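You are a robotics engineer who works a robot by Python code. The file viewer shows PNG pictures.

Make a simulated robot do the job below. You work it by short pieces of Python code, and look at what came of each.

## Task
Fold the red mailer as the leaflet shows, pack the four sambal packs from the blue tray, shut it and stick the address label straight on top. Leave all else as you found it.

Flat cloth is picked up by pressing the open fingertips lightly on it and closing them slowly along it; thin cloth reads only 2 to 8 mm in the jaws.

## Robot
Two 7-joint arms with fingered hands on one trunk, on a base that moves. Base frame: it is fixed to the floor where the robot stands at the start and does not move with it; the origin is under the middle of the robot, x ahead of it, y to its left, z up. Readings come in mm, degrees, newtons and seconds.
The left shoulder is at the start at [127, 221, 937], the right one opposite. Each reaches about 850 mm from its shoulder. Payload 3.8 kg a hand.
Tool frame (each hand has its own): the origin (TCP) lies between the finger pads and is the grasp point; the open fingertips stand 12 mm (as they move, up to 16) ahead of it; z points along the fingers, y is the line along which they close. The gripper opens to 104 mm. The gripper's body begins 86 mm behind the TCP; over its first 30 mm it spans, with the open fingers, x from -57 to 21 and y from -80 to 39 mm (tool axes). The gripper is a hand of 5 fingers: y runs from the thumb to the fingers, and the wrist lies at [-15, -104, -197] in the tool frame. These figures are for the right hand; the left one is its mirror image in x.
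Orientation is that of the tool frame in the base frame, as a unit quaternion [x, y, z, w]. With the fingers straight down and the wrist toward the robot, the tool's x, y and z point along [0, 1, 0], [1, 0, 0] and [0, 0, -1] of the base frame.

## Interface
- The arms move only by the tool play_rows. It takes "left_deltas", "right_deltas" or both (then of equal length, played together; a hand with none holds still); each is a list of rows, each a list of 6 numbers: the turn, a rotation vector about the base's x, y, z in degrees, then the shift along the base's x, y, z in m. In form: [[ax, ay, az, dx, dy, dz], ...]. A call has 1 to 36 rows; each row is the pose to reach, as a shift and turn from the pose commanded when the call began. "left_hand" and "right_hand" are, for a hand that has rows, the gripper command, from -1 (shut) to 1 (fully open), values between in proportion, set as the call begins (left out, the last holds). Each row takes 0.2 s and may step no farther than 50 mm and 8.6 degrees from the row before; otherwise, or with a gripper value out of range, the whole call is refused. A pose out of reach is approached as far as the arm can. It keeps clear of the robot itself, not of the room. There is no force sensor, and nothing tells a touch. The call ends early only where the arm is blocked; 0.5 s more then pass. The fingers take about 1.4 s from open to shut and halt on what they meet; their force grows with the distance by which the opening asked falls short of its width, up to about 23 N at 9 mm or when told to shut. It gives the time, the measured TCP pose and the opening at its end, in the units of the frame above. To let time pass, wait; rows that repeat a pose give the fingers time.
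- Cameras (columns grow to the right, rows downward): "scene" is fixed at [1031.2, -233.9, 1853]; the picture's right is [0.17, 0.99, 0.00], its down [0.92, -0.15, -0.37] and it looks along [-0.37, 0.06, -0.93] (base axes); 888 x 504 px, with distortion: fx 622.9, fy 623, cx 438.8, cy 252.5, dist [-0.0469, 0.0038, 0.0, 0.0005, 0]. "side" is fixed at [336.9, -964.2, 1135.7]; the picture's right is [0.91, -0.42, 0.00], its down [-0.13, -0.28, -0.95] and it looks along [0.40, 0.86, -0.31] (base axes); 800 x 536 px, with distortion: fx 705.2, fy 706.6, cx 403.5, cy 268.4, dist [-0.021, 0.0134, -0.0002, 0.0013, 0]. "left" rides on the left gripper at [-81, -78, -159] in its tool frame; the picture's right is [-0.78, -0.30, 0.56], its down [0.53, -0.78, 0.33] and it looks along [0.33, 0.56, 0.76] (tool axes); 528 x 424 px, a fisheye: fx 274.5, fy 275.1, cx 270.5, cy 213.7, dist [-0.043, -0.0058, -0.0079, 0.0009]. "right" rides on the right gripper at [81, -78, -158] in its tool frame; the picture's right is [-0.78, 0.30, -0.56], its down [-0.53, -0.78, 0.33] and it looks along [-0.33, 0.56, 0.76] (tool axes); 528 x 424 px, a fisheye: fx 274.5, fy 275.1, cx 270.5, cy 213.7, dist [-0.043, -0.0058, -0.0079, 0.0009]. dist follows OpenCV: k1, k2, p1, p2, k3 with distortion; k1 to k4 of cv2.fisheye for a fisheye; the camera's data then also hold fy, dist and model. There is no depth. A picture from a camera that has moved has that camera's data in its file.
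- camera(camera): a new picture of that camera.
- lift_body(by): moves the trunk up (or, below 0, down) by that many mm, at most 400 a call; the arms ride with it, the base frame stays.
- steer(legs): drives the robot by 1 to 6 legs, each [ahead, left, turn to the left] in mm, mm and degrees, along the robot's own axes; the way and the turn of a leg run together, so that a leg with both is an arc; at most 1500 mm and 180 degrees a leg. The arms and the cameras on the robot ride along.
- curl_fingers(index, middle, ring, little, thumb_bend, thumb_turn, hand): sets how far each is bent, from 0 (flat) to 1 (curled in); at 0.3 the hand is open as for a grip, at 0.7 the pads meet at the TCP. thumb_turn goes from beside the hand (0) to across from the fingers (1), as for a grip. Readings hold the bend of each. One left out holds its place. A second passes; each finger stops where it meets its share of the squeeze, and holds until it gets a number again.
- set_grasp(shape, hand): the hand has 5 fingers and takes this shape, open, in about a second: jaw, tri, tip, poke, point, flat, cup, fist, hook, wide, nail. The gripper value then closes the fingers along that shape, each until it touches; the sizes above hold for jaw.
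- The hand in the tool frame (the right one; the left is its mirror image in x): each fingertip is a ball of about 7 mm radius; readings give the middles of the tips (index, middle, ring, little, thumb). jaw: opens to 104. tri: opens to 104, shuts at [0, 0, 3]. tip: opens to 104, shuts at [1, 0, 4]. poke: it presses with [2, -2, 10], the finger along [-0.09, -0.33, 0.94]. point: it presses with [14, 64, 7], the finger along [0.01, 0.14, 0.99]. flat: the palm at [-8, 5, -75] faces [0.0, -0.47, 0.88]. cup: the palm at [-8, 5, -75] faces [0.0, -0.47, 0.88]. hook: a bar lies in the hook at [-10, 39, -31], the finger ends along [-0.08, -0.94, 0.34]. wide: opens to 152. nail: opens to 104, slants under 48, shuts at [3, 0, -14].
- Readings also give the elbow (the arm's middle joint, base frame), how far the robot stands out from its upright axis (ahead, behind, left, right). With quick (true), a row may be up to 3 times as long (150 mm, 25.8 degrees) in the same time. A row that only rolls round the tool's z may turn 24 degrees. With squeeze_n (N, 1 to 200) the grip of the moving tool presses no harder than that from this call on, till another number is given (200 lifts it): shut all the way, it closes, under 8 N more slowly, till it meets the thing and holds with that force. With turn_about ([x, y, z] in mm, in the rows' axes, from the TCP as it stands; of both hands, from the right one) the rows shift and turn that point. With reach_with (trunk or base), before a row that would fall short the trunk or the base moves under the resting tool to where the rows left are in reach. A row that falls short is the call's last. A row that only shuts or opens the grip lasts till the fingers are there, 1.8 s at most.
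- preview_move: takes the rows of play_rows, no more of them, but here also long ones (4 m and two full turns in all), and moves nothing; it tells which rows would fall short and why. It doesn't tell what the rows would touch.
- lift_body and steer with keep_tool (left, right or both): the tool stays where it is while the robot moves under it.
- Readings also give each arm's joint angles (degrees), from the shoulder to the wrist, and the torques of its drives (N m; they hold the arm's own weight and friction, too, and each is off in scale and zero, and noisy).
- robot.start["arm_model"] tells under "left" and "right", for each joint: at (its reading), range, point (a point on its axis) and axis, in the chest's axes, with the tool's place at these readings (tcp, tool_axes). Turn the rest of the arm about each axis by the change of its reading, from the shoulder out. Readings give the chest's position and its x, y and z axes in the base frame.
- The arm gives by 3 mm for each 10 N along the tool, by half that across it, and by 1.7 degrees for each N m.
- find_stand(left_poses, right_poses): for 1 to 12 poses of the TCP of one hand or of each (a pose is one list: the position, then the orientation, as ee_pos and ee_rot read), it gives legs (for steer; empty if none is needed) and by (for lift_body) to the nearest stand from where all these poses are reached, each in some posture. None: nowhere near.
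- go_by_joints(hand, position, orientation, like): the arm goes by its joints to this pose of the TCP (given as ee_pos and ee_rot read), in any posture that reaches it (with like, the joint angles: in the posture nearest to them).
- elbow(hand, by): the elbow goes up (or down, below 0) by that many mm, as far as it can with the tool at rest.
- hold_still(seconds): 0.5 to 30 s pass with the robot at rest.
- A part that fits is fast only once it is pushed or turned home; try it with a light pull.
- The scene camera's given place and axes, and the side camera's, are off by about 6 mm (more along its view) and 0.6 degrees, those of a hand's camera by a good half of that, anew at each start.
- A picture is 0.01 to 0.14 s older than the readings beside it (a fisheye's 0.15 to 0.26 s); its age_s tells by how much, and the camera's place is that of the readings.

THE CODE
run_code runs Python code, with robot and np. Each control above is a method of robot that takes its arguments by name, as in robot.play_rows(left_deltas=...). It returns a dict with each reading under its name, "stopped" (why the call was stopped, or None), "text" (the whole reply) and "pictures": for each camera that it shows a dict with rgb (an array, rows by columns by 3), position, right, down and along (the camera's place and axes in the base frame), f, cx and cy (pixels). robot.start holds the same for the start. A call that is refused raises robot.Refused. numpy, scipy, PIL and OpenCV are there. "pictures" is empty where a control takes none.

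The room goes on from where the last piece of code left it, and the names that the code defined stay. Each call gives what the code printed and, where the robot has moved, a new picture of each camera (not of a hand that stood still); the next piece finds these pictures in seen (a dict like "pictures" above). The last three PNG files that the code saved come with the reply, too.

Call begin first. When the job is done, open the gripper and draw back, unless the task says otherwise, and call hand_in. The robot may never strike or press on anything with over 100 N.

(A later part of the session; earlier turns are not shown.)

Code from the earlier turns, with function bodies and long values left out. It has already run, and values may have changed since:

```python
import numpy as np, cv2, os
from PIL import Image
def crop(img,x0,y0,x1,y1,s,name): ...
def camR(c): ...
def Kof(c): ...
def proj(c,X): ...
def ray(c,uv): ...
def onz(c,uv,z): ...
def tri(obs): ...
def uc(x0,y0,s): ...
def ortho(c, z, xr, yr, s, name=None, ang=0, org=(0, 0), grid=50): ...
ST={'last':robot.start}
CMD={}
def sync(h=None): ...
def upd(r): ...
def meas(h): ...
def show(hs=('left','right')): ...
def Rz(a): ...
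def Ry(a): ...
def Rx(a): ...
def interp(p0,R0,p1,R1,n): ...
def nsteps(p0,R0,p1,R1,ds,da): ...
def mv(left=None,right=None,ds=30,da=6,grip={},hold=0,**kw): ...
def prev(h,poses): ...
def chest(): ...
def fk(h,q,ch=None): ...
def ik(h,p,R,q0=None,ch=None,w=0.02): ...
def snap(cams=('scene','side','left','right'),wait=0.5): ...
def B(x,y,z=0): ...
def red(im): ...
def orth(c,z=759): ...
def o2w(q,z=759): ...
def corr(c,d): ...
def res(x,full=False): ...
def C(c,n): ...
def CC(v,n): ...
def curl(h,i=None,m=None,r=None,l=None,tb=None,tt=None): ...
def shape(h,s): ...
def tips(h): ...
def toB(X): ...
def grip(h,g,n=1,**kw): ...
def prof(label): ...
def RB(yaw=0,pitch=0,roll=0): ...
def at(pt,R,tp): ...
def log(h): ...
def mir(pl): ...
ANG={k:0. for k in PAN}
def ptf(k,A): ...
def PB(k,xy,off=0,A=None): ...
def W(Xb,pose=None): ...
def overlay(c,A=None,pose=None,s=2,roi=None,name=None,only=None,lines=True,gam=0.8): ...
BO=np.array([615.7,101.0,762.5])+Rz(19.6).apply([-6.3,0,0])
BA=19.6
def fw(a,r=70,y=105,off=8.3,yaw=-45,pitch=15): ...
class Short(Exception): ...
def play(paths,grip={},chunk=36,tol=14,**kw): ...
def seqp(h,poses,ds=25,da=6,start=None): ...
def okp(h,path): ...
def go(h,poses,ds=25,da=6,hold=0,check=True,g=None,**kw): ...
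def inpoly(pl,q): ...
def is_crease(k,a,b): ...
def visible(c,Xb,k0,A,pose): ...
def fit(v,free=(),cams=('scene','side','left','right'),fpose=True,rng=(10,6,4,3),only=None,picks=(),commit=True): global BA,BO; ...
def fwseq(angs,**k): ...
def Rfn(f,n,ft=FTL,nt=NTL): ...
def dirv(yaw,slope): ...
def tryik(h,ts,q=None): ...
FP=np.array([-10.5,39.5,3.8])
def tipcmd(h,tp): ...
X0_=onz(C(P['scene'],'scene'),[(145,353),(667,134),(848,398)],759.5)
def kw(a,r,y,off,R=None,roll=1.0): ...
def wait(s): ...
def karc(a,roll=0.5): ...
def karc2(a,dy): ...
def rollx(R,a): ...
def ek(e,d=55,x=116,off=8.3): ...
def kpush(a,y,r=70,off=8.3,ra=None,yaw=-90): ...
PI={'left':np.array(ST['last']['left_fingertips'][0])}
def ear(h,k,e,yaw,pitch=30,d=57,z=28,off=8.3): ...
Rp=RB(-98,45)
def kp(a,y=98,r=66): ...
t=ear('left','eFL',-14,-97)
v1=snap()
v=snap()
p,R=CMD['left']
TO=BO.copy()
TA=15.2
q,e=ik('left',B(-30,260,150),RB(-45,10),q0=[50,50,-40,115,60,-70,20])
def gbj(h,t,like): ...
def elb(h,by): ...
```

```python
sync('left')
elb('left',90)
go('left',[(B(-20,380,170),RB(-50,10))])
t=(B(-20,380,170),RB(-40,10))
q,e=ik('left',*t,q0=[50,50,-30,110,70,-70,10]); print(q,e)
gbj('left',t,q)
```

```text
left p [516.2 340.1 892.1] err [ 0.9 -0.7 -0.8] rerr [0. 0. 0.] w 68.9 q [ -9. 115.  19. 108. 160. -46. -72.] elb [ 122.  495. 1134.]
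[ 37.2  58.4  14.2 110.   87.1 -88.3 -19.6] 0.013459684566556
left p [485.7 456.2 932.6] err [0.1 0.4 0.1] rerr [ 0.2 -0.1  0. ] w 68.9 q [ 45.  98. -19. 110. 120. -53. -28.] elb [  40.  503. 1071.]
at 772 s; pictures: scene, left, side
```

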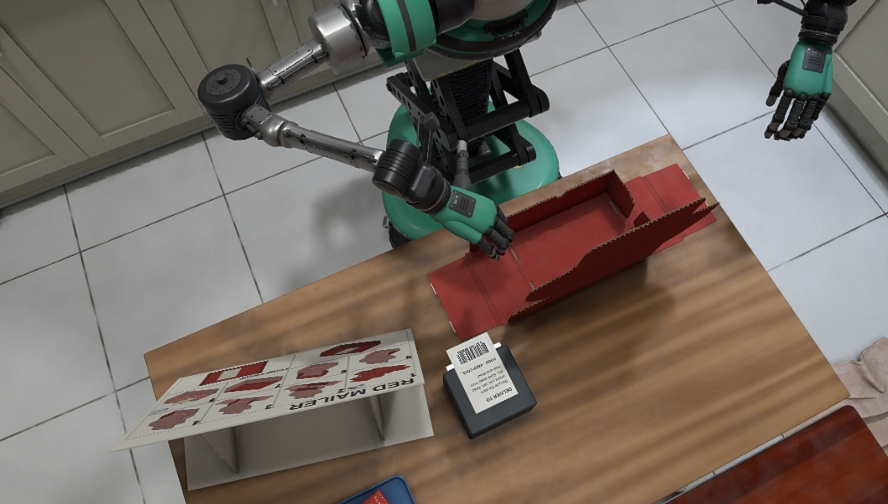

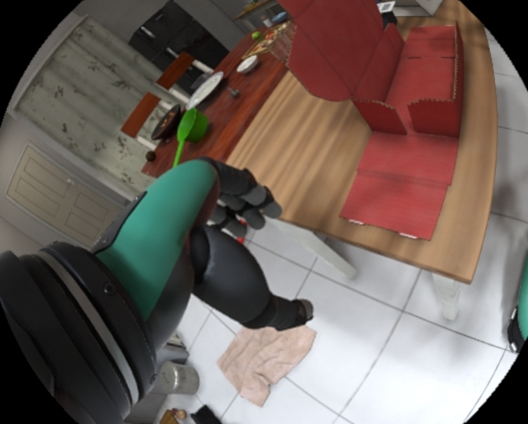

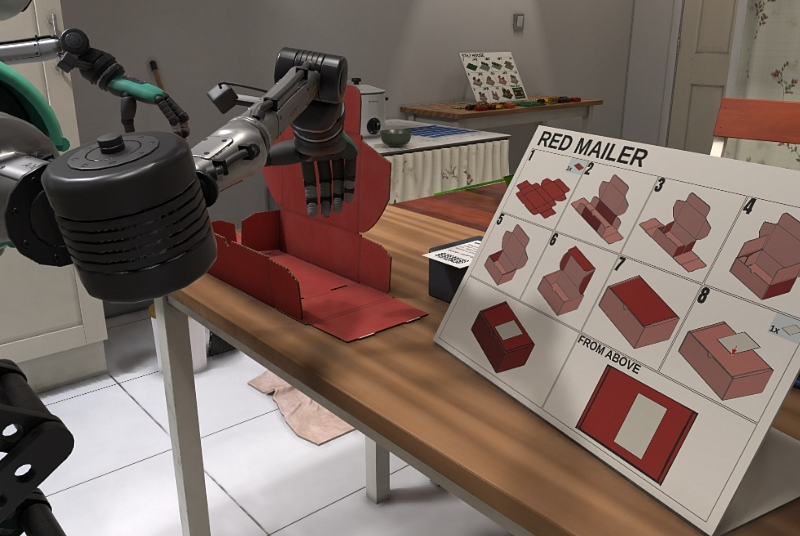

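```python
r=upd(robot.lift_body(by=70,keep_tool='both')); wait(.7); sync(); show()
go('left',[(B(-10,200,160),RB(-25,8)),(B(-40,80,150),RB(-5,5)),(B(-84,25,125),RB(0,5))]); show()
v=snap(); fit(v,['eFL','F','eKL','K','eFR','eKR'],rng=(10,6,4,3))
```

```text
left p [485.7 455.1 932.8] err [0. 0. 0.] rerr [0. 0. 0.] w 68.9 q [ 38.  87. -25. 106. 109. -50. -30.] elb [  40.  502. 1094.]
right p [ 611.7 -104.5  903.1] err [0. 0. 0.] rerr [0. 0. 0.] w 144.7 q [ 62.  80. -52. 118.  96. -52. -17.] elb [ 350. -462. 1077.]
left p [523.4  96.7 888.9] err [ 0.4 -0.4  1.4] rerr [-0.3 -0.2  0.2] w 68.9 q [  61.   20.  -63.  123.   18. -108.   70.] elb [280. 353. 939.]
right p [ 611.6 -104.3  903.5] err [-0.1  0.2  0.4] rerr [-0.  -0.1 -0. ] w 144.7 q [ 63.  80. -52. 119.  96. -52. -17.] elb [ 354. -466. 1078.]
fit: d [-0.5  0.3] BO [610.1  96.6] BA 16.2 {'eFL': 90.4, 'F': 85.4, 'eKL': 83.3, 'K': 86.0, 'eFR': -1.5, 'eKR': 0.6} {'eFL': 80, 'F': 119, 'eKL': 79, 'K': 0, 'eFR': 106, 'eKR': 100} med 0.48
at 779 s; pictures: scene, left, side
```

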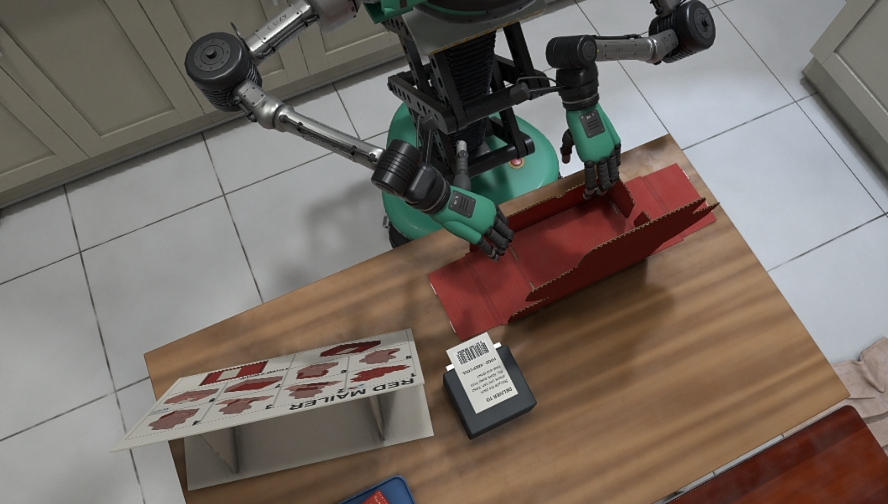

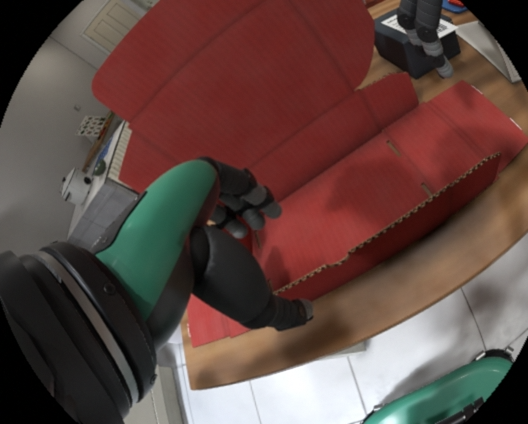

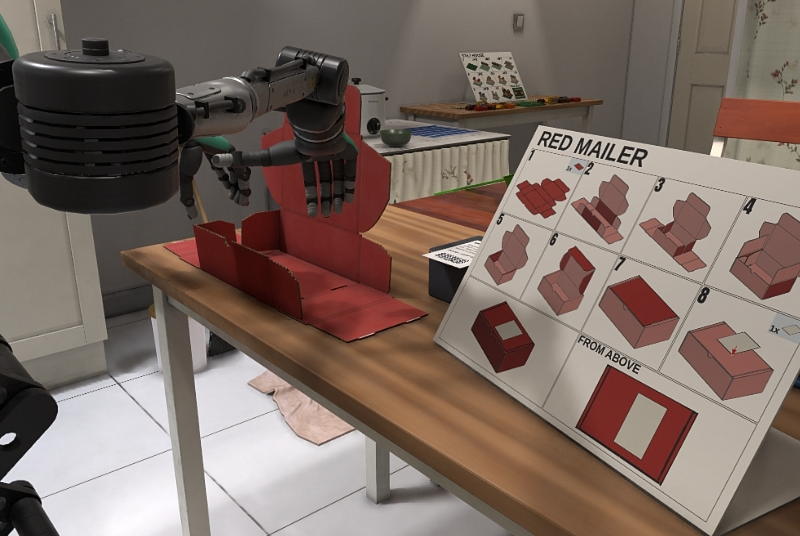

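```python
go('right',[at(B(-90,-300,150),RB(55,10),FP)])
shape('right','point')
go('left',[(B(-80.5,30,54),RB(0,5))],ds=15); grip('left',-1,n=4); print(ST['last']['left_gripper_width'],ST['last']['left_fingertips'])
def carry(h,newBO,newBA,lift=0,ds=12,da=3):
    global BO,BA
    p,R=CMD[h]; pb=toB(p); n=int(max(abs(newBA-BA)/da,np.linalg.norm(newBO-BO)/ds))+1
    path=[(BO+(newBO-BO)*i/n+Rz(BA+(newBA-BA)*i/n).apply(pb)+[0,0,lift*min(1,i/2,(n-i)/2)],Rz((newBA-BA)*i/n)*R) for i in range(1,n+1)]
    if not okp(h,path): raise Short('preview')
    play({h:path+[path[-1]]}); BO=np.array(newBO);BA=newBA
def TB(x,y): return TO+Rz(TA).apply([x,y,0])
carry('left',TB(3,50),TA-32,lift=1)
grip('left',0.2,n=3)
go('left',[(CMD['left'][0]+[0,0,75],CMD['left'][1])])
v=snap(); fit(v,['eFL','F','eKL','K','eFR','eKR'],rng=(16,10,6,4,3)); show()
overlay(CC(v,'scene'),roi=(420,100,820,400),s=2,name='a.png')
```

```text
0.0 [[-5.8, 2.4, 3.8], [12.4, 3.0, 2.8], [27.0, 2.9, -0.3], [43.1, 1.7, -12.2], [-2.1, -9.3, 2.5]]
fit: d [-1.1  8.2] BO [601.7 153.7] BA -11.4 {'eFL': 91.7, 'F': 84.7, 'eKL': 81.3, 'K': 84.3, 'eFR': -0.1, 'eKR': -0.0} {'eFL': 89, 'F': 129, 'eKL': 74, 'K': 0, 'eFR': 131, 'eKR': 121} med 0.50
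left p [532.6 198.5 892.2] err [0.6 1.  0.7] rerr [-0.2  0.  -0.1] w 62.2 q [ 64.  52. -56. 125.  52. -69.  33.] elb [ 187.  468. 1004.]
right p [ 584.6 -249.9  911.6] err [-0.4  0.8  2.2] rerr [ 0.1 -0.   0.4] w 96.1 q [ 61. 107. -61. 114. 140. -50. -67.] elb [ 252. -496. 1157.]
at 794 s; pictures: scene, right, left, side, a.png
```

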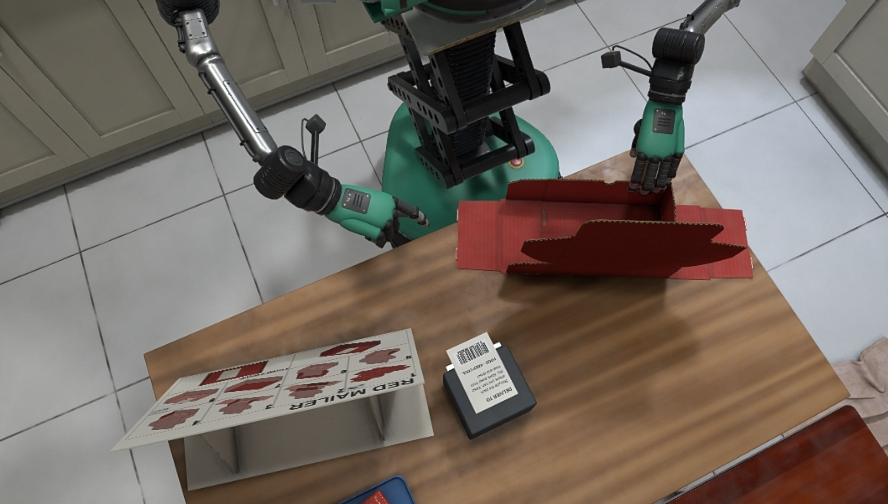

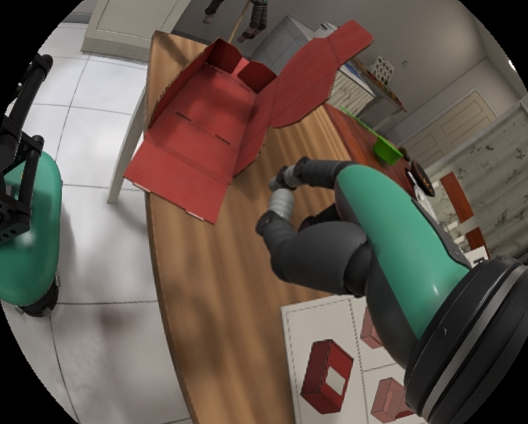

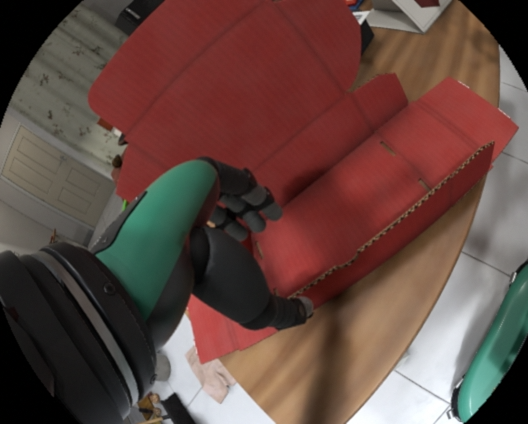

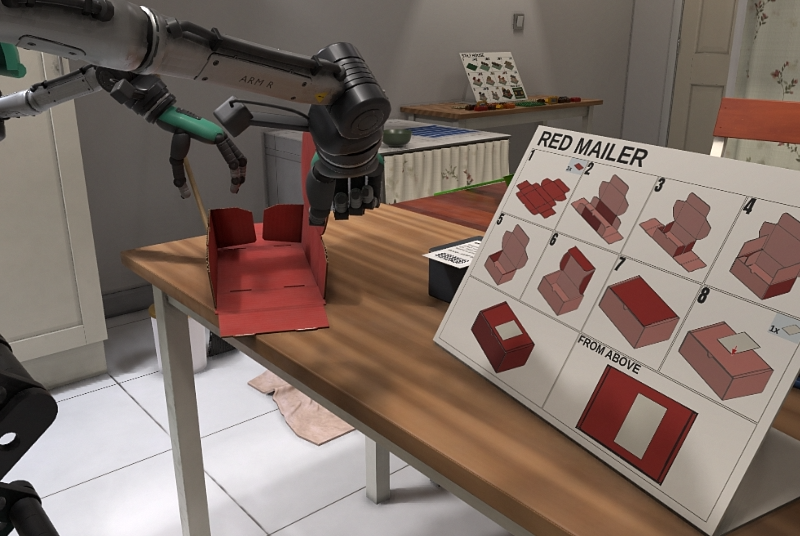

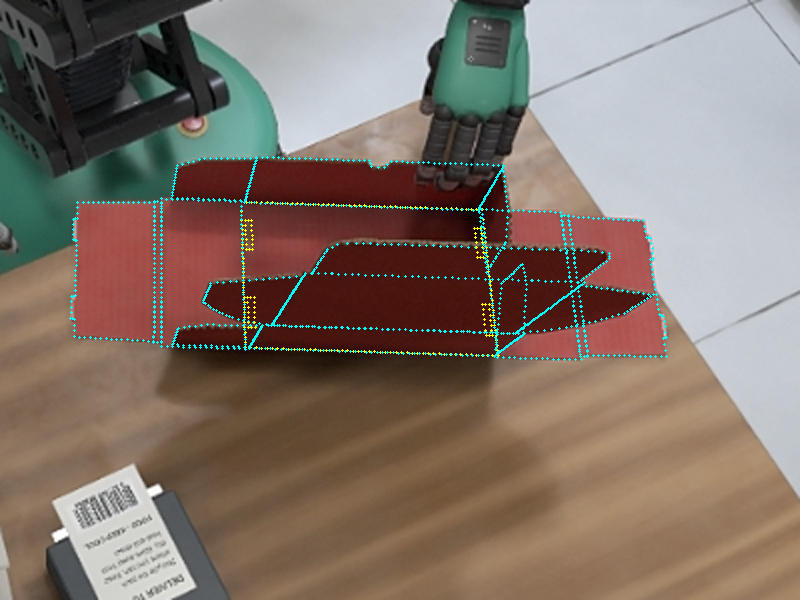

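```python
curl('left',.45,.45,.45,.45,0,0); wait(2); print(ST['last']['left_fingertips'])
FPL=FP*[-1,1,1]
PI['right']=np.array(ST['last']['right_fingertips'][0]); print(PI)
go('left',[at(B(5,25,125),RB(-15,0),FPL),at(B(5,25,20),RB(-15,0),FPL)]); go('left',[at(B(5,25,-3),RB(-15,0),FPL)],ds=7,hold=1); log('left')
t=ear('right','eKR',-16,85)
go('right',[(t[0]+Rz(BA).apply([0,-55,50]),t[1]),(t[0]+Rz(BA).apply([0,-35,0]),t[1]),t]); show('right')
go('right',[ear('right','eKR',e,85-max(0,min(20,(e-20)/3))) for e in range(0,101,10)]+[ear('right','eKR',112,65)],ds=8,hold=1); log('right')
v1=snap(); ANG['eKR']=112; fit(v1,['eKR','K','lid'],rng=(16,10,6,4,3))
wait(10)
go('right',[ear('right','eKR',e,65) for e in (95,80,65)],ds=8,hold=1,check=False)
v=snap(); ANG['eKR']=88; fit(v,['eKR','K','lid'],rng=(16,10,6,4,3))
```

```text
[[-6.4, 38.8, 4.0], [10.8, 40.0, 3.9], [28.0, 41.0, -0.4], [42.2, 40.8, -11.4], [-83.1, -67.6, -40.9]]
{'left': array([-13.4,  62.7,   0.2]), 'right': array([14.4, 63.3, -0.7])}
cmd [-35.9  25.1   0.8] err [ 0.7  0.4 11. ] tipz [  8.6   9.2  13.8  26.  100.3] ft [  -5.6   40.2    4.6   11.3   38.9    4.  -106.9  -47.3  -90.7] tq [ 3.5  1.9  2.   0.5  0.1 -1.   0. ]
right p [666.6 -90.1 756.3] err [-1.2 -2.9  1.7] rerr [-0.2 -0.1  0.2] w 96.1 q [ 42.  65. -54.  88. 145. -35. -91.] elb [ 364. -432.  993.]
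cmd [  13.6 -156.8   -0.1] err [1.1 0.8 0.4] tipz [32.  46.3 49.4 53.2 40.1] ft [ 14.5  63.3   0.1  -9.7  -7.1 -57.3  18.4  31.1 -28.1] tq [ 8.9  7.9  6.2  2.9 -0.3 -0.  -0. ]
fit: d [ 1.5 -1.1] BO [602.9 152.3] BA -11.4 {'eKR': 114.2, 'K': 85.3, 'lid': -0.6} {'eKR': 81, 'K': 0, 'lid': 0} med 0.55
fit: d [-0.8  0.3] BO [602.2 152.8] BA -11.6 {'eKR': 87.4, 'K': 80.9, 'lid': -0.2} {'eKR': 97, 'K': 0, 'lid': 0} med 0.51
at 824 s; pictures: scene, right, left, side
```

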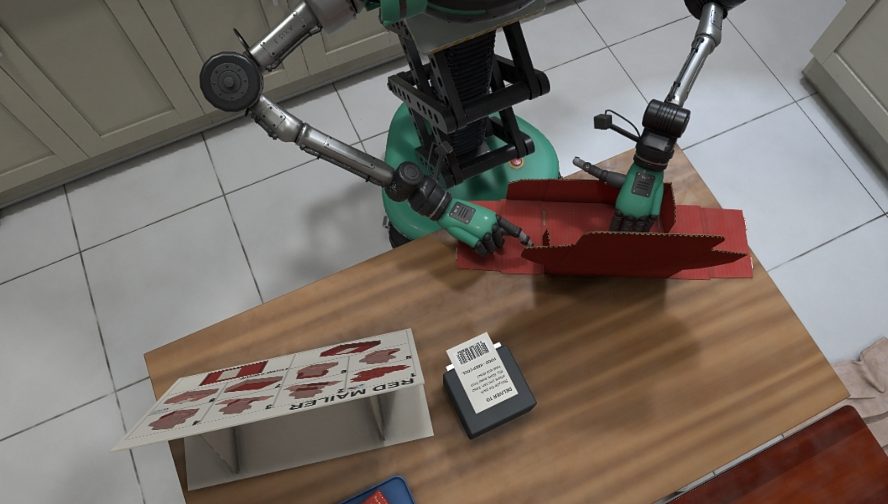

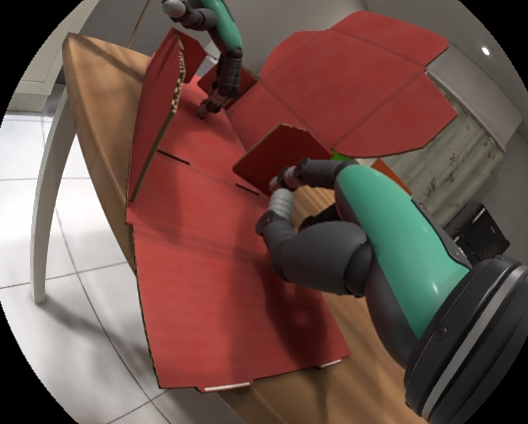

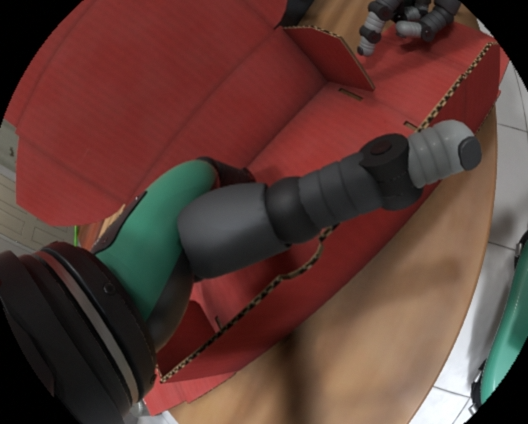

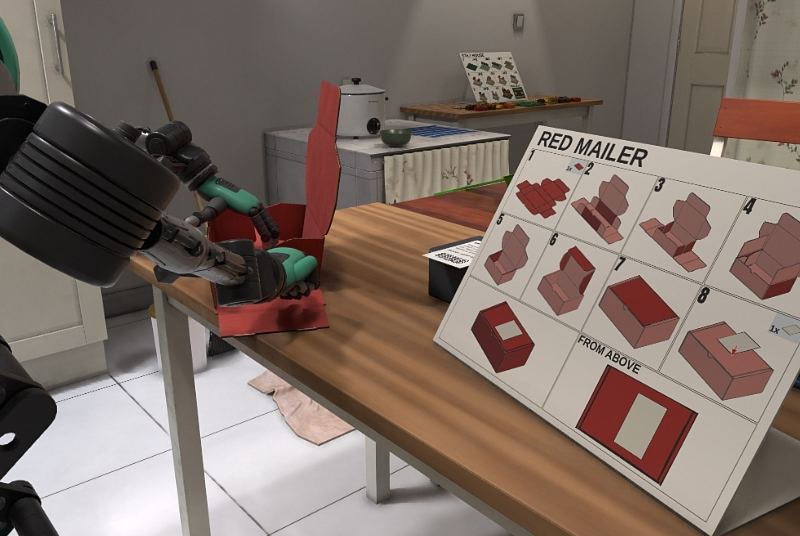

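```python
p,R=CMD['right']
t=ear('right','eFR',-14,92)
go('right',[(p+Rz(BA).apply([-10,-70,20]),R),at(B(-60,-235,60),RB(85,30),PI['right']),(t[0]+Rz(BA).apply([0,-40,10]),t[1]),t]); show('right')
go('right',[ear('right','eFR',e,92-max(0,min(10,(e-20)/4))) for e in range(0,101,10)]+[ear('right','eFR',108,82)],ds=8,hold=1); log('right')
v1=snap(); ANG['eFR']=110; fit(v1,['eFR','F'],rng=(16,10,6,4,3))
wait(10)
go('right',[ear('right','eFR',e,82) for e in (95,80,65)],ds=8,hold=1,check=False)
v=snap(); ANG['eFR']=88; fit(v,['eFR','F','eKR','K','eFL','eKL'],rng=(16,10,6,4,3))
```

```text
right p [474.7 -48.6 757.5] err [-0.2 -0.6  2.6] rerr [ 0.1 -0.2  0. ] w 96.0 q [  8.  80. -40. 124. -26.  17.  73.] elb [ 303. -481. 1042.]
cmd [ -15.9 -161.2   -0.4] err [0.3 1.9 1.2] tipz [32.8 46.8 50.  53.8 40.6] ft [ 12.5  62.2  -0.9  -9.7  -7.1 -57.3  18.4  31.1 -28.1] tq [ 8.5  8.5  6.   2.8  0.  -0.1 -0.1]
fit: d [0.1 0.3] BO [602.3 153. ] BA -11.6 {'eFR': 108.4, 'F': 88.4} {'eFR': 86, 'F': 99} med 0.55
fit: d [-0.1  0.4] BO [602.3 153.4] BA -11.4 {'eFR': 88.1, 'F': 86.8, 'eKR': 91.5, 'K': 80.9, 'eFL': 89.1, 'eKL': 67.7} {'eFR': 88, 'F': 116, 'eKR': 81, 'K': 0, 'eFL': 73, 'eKL': 30} med 0.54
at 847 s; pictures: scene, right, left, side
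```

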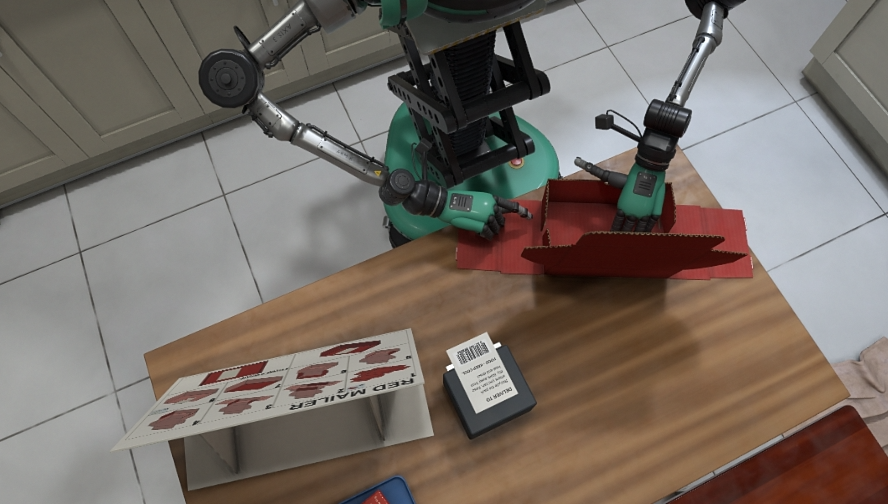

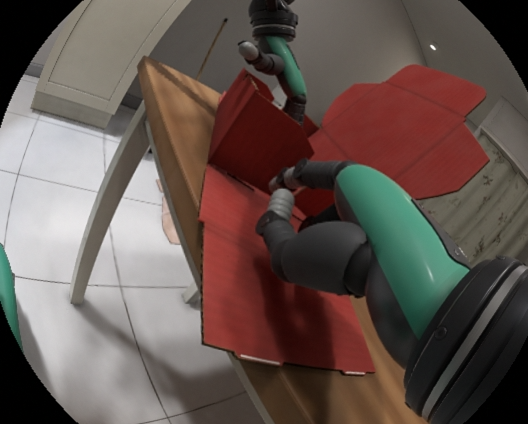

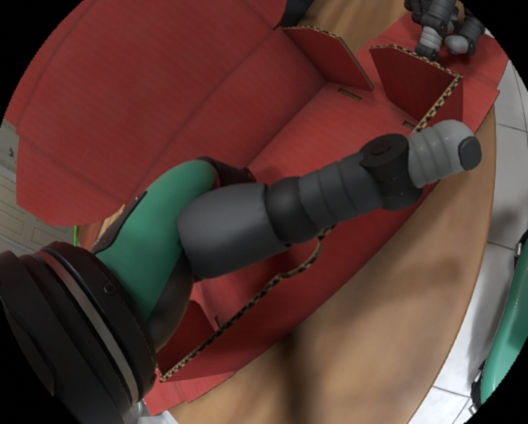

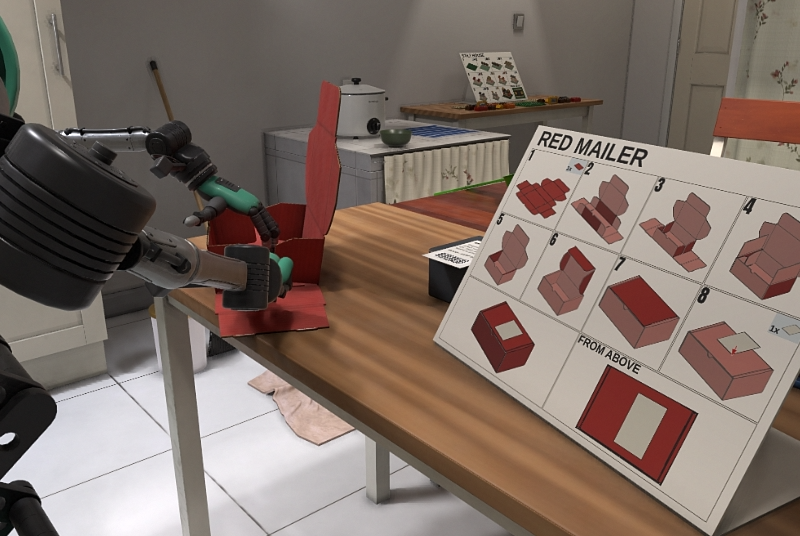

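```python
ANG['eKL']=82
p,R=CMD['right']
Rp=RB(96,42)
def kp(a,y=-98,r=66): return at(W(PB('K',(76.5+r,y),-8.3,{'K':a})),Rp,PI['right'])
go('right',[(p+Rz(BA).apply([0,-70,20]),R),at(B(30,-225,60),RB(85,35),PI['right']),at(B(115,-215,60),Rp,PI['right']),kp(64,-150),kp(64)],ds=20); show('right')
go('right',[kp(80),kp(88),kp(96)],ds=8,hold=1); log('right')
v1=snap(); ANG['K']=92; fit(v1,['K','lid','dR'],rng=(10,6,4,3))
wait(120)
go('right',[kp(90),kp(85),kp(80),kp(74)],ds=3,check=False)
v=snap(); ANG['K']=86; fit(v,['eKR','K','lid','dR','eFR','F'],rng=(10,6,4,3))
```

```text
right p [703.6 -12.5 773.1] err [ 0.1  0.2 -1. ] rerr [-0.1 -0.3  0.1] w 0.0 q [ 45.  40. -39.  64. -45.  58.  84.] elb [ 401. -338.  928.]
cmd [  97.  -142.8   22.4] err [ 1.1 -2.7  1.6] tipz [66.  61.8 63.7 67.1 65.6] ft [ 13.3  62.2  -0.5  -9.7  -7.1 -57.3  18.4  31.1 -28.1] tq [12.1  9.4  5.3  3.9  0.6  0.8 -0.1]
fit: d [-0.6  0.1] BO [601.7 153.6] BA -11.7 {'K': 92.4, 'lid': -0.4, 'dR': -1.2} {'K': 0, 'lid': 0, 'dR': 92} med 0.50
fit: d [-0.3  1. ] BO [601.6 154.6] BA -12.0 {'eKR': 90.5, 'K': 87.2, 'lid': -1.2, 'dR': -0.1, 'eFR': 87.3, 'F': 86.2} {'eKR': 92, 'K': 0, 'lid': 0, 'dR': 95, 'eFR': 101, 'F': 106} med 0.53
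at 977 s; pictures: scene, right, left, side
```

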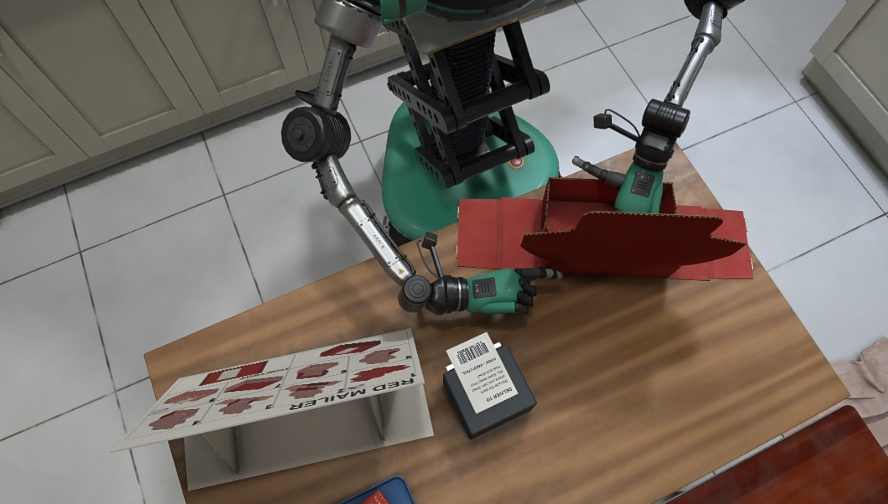

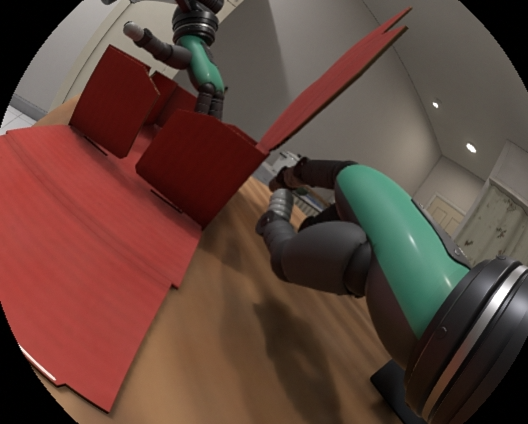

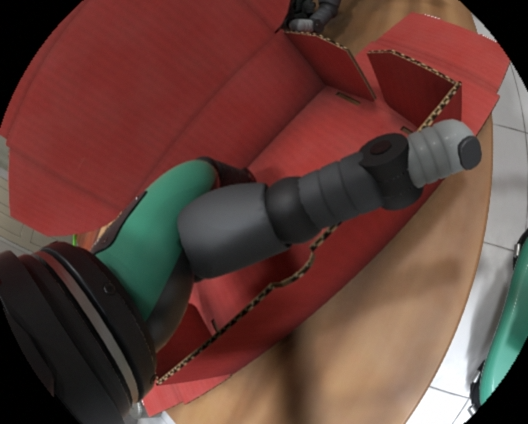

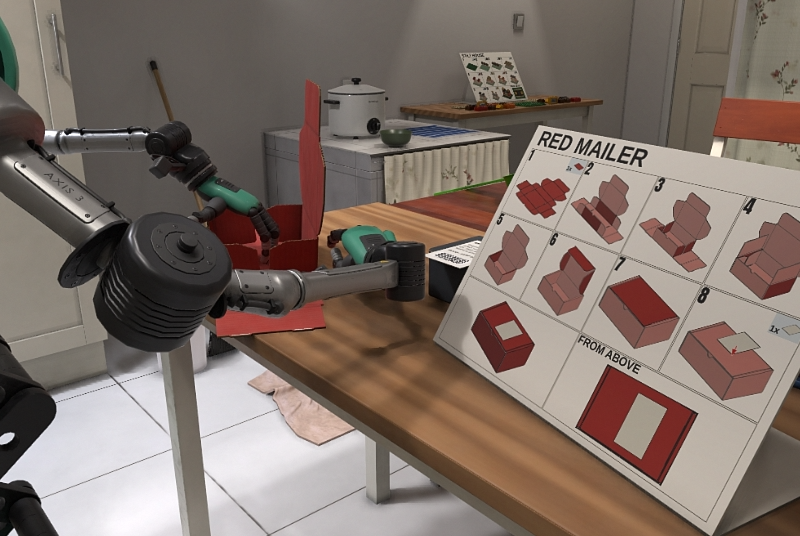

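```python
def toT(X): return Rz(-TA).apply(np.array(X)-TO)
for q in [(-71,-279),(0,-279),(-77,-197),(-52,-262)]: print(q,toT(B(*q)))
go('right',[kp(72,-200),at(B(70,-240,70),RB(85,30),PI['right']),at(B(0,-290,80),RB(75,15),PI['right'])])
shape('right','flat'); wait(1.5); ftr=np.array(ST['last']['right_fingertips']); print(ftr); show('right')
MTR=ftr[1].copy()
RS=RB(72,15)
print(toT(at(B(-52,-262,-16),RS,MTR)[0]+RS.apply(ftr)))
tryik('right',[at(B(-62,-305,40),RS,MTR),at(B(-62,-305,-22),RS,MTR),at(B(-52,-262,-16),RS,MTR),at(B(0,-127,61),RB(85,15),MTR)])
```

```text
(-71, -279) [-184.2 -157.1    0. ]
(0, -279) [-121.1 -189.6    0. ]
(-77, -197) [-152.1  -81.5    0. ]
(-52, -262) [-159.5 -150.7    0. ]
[[ 10.9  96.1 -25. ]
 [-10.9 106.5 -18.9]
 [-32.6  97.7 -24.2]
 [-55.8  76.5 -36.4]
 [ 41.1  56.4 -46.4]]
right p [ 525.7 -188.9  829.4] err [-0.7  1.   4. ] rerr [-0.1 -0.1  0.2] w 0.0 q [ 17. 118. -46. 131.  23.  16.  53.] elb [ 289. -466. 1229.]
[[-183.2 -143.4  -12.8]
 [-159.5 -150.7  -16. ]
 [-151.3 -173.1  -13.2]
 [-151.7 -206.2   -6.9]
 [-235.6 -152.9   -2.4]]
[ 49. 115. -97. 138.  36.  13.  16.] e0.1 elb [-236. -715.  421.] wr [-135. -544.  158.] d277
[  59.  104. -113.  129.   50.   14.   -3.] e0.0 elb [-209. -716.  367.] wr [-135. -544.   96.] d323
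[  71.   99. -119.  131.   78.    7.  -29.] e0.1 elb [-196. -711.  345.] wr [-125. -501.  102.] d313
[  85.   81. -106.  124.   94.  -16.  -29.] e0.0 elb [-115. -658.  319.] wr [ -18. -376.  179.] d344
at 984 s; pictures: scene, right, side
```

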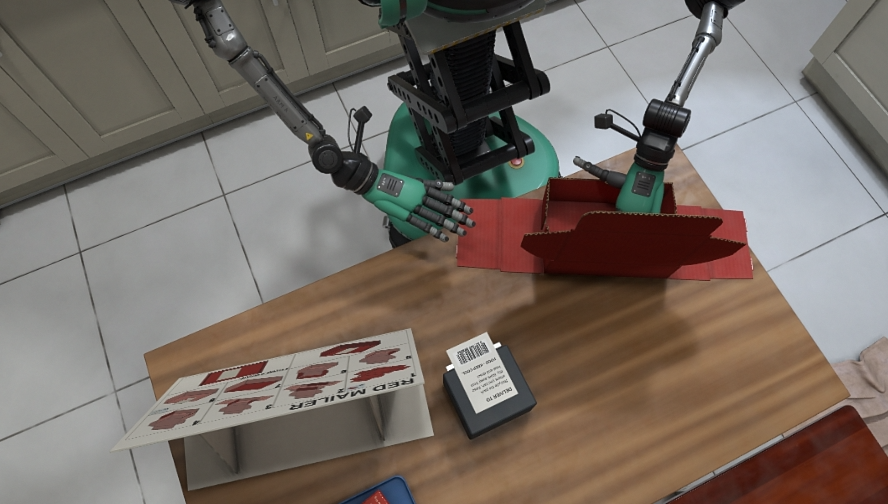

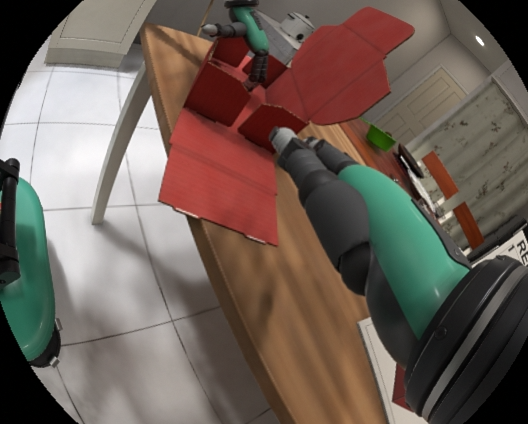

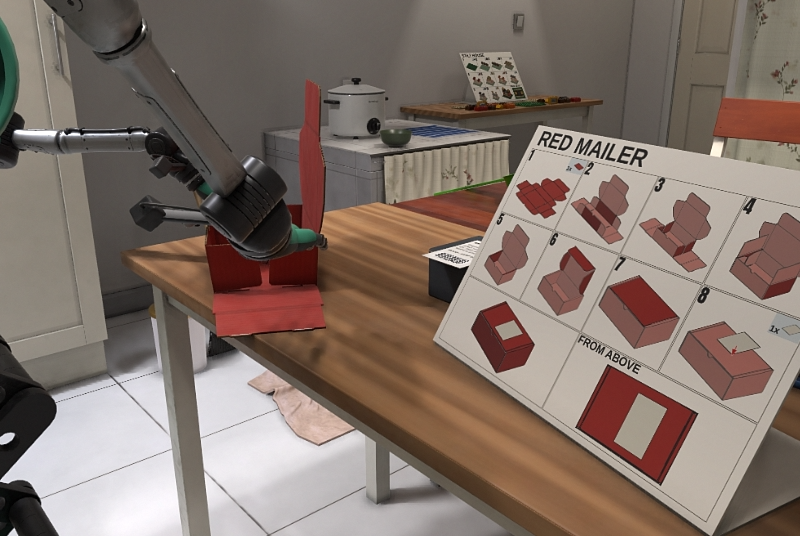

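```python
t=at(B(-10,-430,120),RS,MTR)
go('right',[t]); show('right')
q,e=ik('right',*t,q0=[30,60,-20,115,110,-50,-30]); print(q,e,toB(fk('right',q)[2][3][0]))
gbj('right',t,q)
tryik('right',[at(B(-62,-305,40),RS,MTR),at(B(-62,-305,-22),RS,MTR),at(B(-52,-262,-16),RS,MTR),at(B(0,-127,61),RB(85,15),MTR)])
```

```text
right p [ 444.2 -344.8  838.6] err [ 0.3 -1.5  1.9] rerr [-0.1 -0.3  0.4] w 0.0 q [ 31. 134. -81. 125.  24.  45.  38.] elb [ 215. -446. 1286.]
[  80.7  135.5 -102.8  125.1  150.8  -45.5  -96.9] 0.036682742512370706 [-362.5 -724.7  403. ]
right p [ 443.9 -342.9  837.4] err [0.  0.4 0.7] rerr [-0.2 -0.2 -0.1] w 0.0 q [  83.  136. -103.  125.  149.  -46.  -96.] elb [  93. -475. 1160.]
[  80.  121. -120.  139.  144.  -13.  -98.] e0.0 elb [-296. -732.  375.] wr [-135. -544.  158.] d275
[  98.  116. -144.  129.  146.  -11. -107.] e0.0 elb [-281. -732.  323.] wr [-135. -544.   96.] d320
[  99.  106. -143.  132.  148.   -2. -103.] e0.0 elb [-231. -722.  321.] wr [-125. -501.  102.] d310
[ 124.   75. -147.  125.  108.   -8.  -38.] e0.2 elb [ -98. -642.  356.] wr [ -17. -376.  179.] d342
at 990 s; pictures: scene, right, side
```

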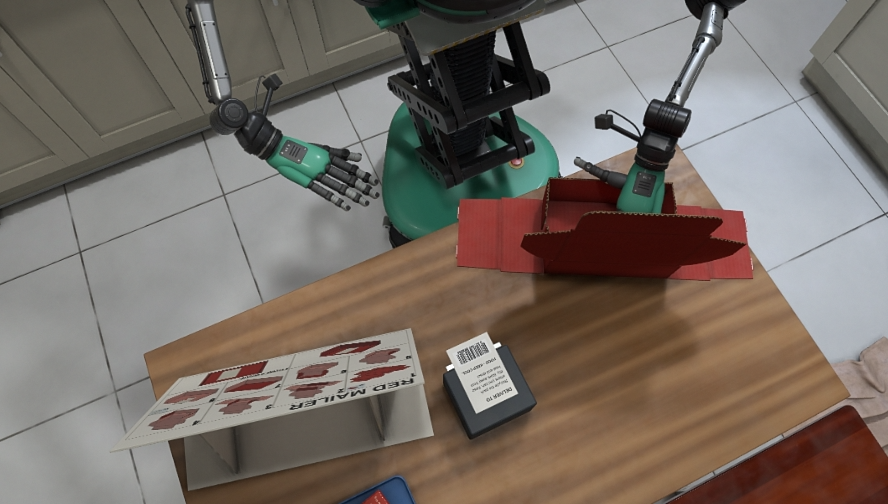

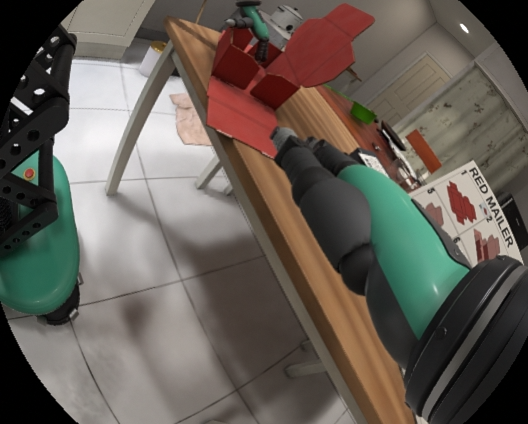

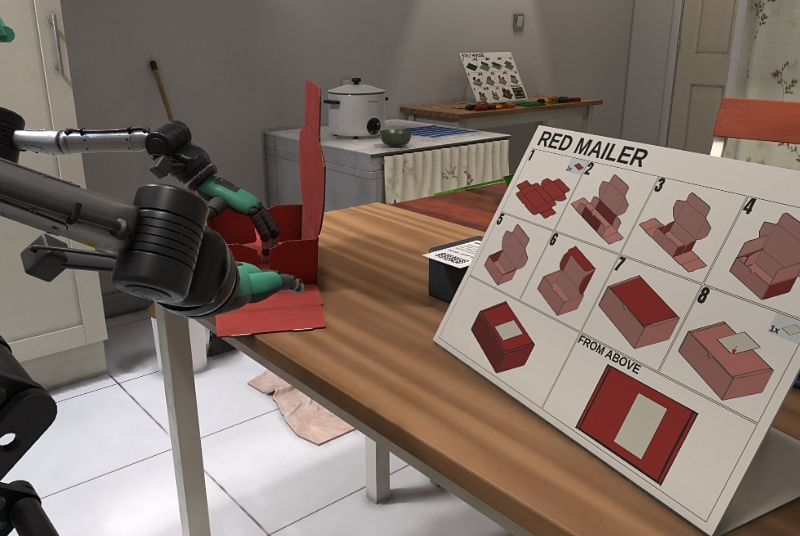

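```python
go('left',[at(B(5,25,30),RB(-15,0),FPL),at(B(-10,25,130),RB(-15,0),FPL),at(B(-60,60,170),RB(-15,5),FPL)])
def drive_to(x,y,hd,**kw):
    X,Y,H=ST['last']['robot x, y, heading']; d=Rz(-H).apply([x-X,y-Y,0])
    legs=[]
    if np.hypot(d[0],d[1])>5: legs.append([float(d[0]),float(d[1]),0.])
    if abs(hd-H)>1: legs.append([0.,0.,float(hd-H)])
    r=upd(robot.steer(legs=legs,**kw)); wait(.6); sync(); print(ST['last']['robot x, y, heading'])
r=upd(robot.steer(legs=[[-130,0,0]])); wait(.5); sync()
go('left',[(CMD['left'][0]+[0,0,60],CMD['left'][1])])
print(toB(tips('left')),toB(tips('right')))
drive_to(-40,165,-5)
show(); print(toB(tips('left')),toB(tips('right')))
```

```text
[[-181.   -19.6  231.5]
 [-175.4   -3.9  230.7]
 [-170.4   13.   235.6]
 [-167.    27.8  247.8]
 [-298.   -92.4  317.8]] [[-148.3 -496.3  121.9]
 [-124.  -491.9  118.6]
 [-106.9 -507.3  121.1]
 [ -91.6 -537.6  127.7]
 [-190.7 -529.7  132.7]]
[-42.3, 167.7, -4.8]
left p [444.3 243.1 992.8] err [0. 0. 0.] rerr [0. 0. 0.] w 147.5 q [ 74.  58. -47. 123.  77. -73.  16.] elb [ 219.  600. 1048.]
right p [ 174.5 -269.3  836.6] err [0. 0. 0.] rerr [0. 0. 0.] w 0.0 q [  83.  136. -104.  125.  149.  -46.  -96.] elb [-201. -268. 1160.]
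[[-144.4   25.9  230.2]
 [-133.5   38.5  229.4]
 [-122.8   52.5  234.3]
 [-114.3   65.1  246.5]
 [-279.6   -0.1  316.6]] [[-283.4 -429.7  123.2]
 [-259.2 -434.5  119.9]
 [-248.8 -455.   122.4]
 [-245.5 -488.8  129. ]
 [-335.  -445.6  133.9]]
at 999 s; pictures: scene, right, left, side
```

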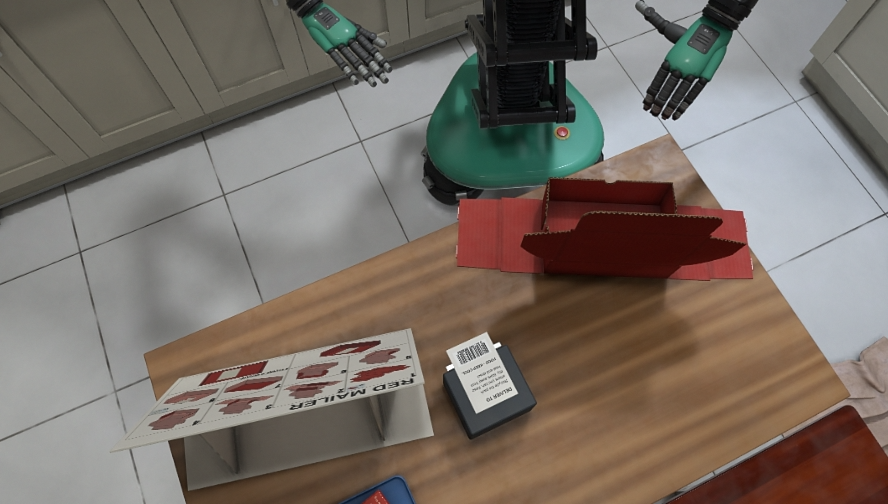

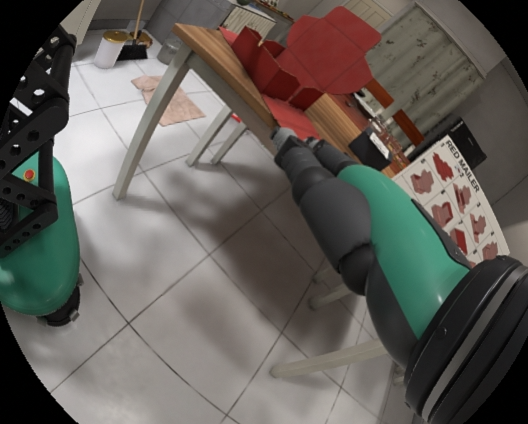

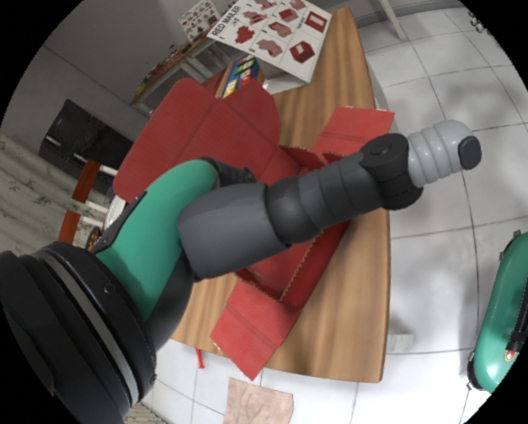

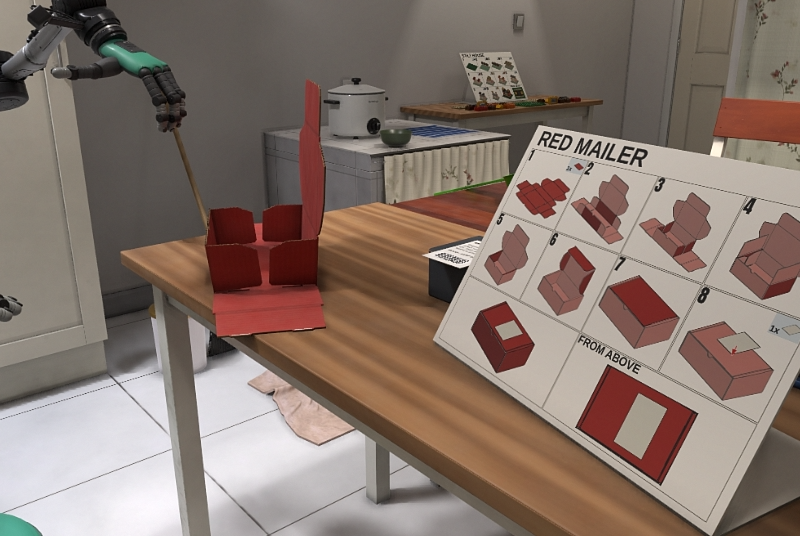

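```python
t=at(B(-190,-400,120),RB(60,15),MTR)
q,e=ik('right',*t,q0=[35,55,-30,110,80,-55,-10],w=0.03); print(q,e,toB(fk('right',q)[2][3][0]))
gbj('right',t,q)
drive_to(45,160,-5); show()
print(toB([*ST['last']['robot x, y, heading'][:2],0]))
tryik('right',[at(B(-62,-305,40),RS,MTR),at(B(-62,-305,-22),RS,MTR),at(B(-52,-262,-16),RS,MTR),at(B(0,-127,61),RB(85,15),MTR)])
v=snap(); fit(v,['eKR','K','lid','eFR','F','eFL','eKL'],rng=(6,4,3))
```

```text
[-14.   31.7  49.  115.6  93.5 -94.3 -62.3] 0.03860150530419536 [-602.2 -516.1  122.2]
right p [ 260.6 -263.4  837. ] err [ 1.8 -0.8  0.3] rerr [-0.2 -0.1  0.1] w 0.0 q [-14.  32.  49. 116.  94. -94. -62.] elb [ -99. -225.  887.]
[42.0, 162.0, -4.8]
left p [532.6 235.5 992.4] err [0. 0. 0.] rerr [0. 0. 0.] w 147.2 q [ 74.  58. -47. 123.  77. -73.  16.] elb [ 306.  592. 1048.]
right p [ 343.2 -270.   837. ] err [0. 0. 0.] rerr [0. 0. 0.] w 0.0 q [-14.  32.  49. 116.  94. -94. -62.] elb [ -13. -234.  887.]
[-548.9 -109.3 -762.5]
[ -0.  32.  25. 103.  85. -90. -72.] e0.0 elb [-456. -490.  104.] wr [-135. -544.  158.] d433
[ -0.  30.  21.  95.  83. -86. -81.] e0.0 elb [-458. -478.   96.] wr [-135. -544.   96.] d464
[  2.  27.  17.  99.  79. -83. -76.] e0.0 elb [-452. -466.   88.] wr [-125. -501.  102.] d449
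[ 29.  22.  -1.  92.  72. -91. -66.] e0.0 elb [-334. -416.   96.] wr [ -18. -376.  179.] d474
fit: d [-1.2 -0.4] BO [600.4 154.5] BA -12.4 {'eKR': 90.2, 'K': 86.4, 'lid': -0.6, 'eFR': 86.6, 'F': 84.7, 'eFL': 91.0, 'eKL': 85.7} {'eKR': 92, 'K': 0, 'lid': 0, 'eFR': 99, 'F': 138, 'eFL': 80, 'eKL': 79} med 0.47
at 1008 s; pictures: scene, right, left, side
```

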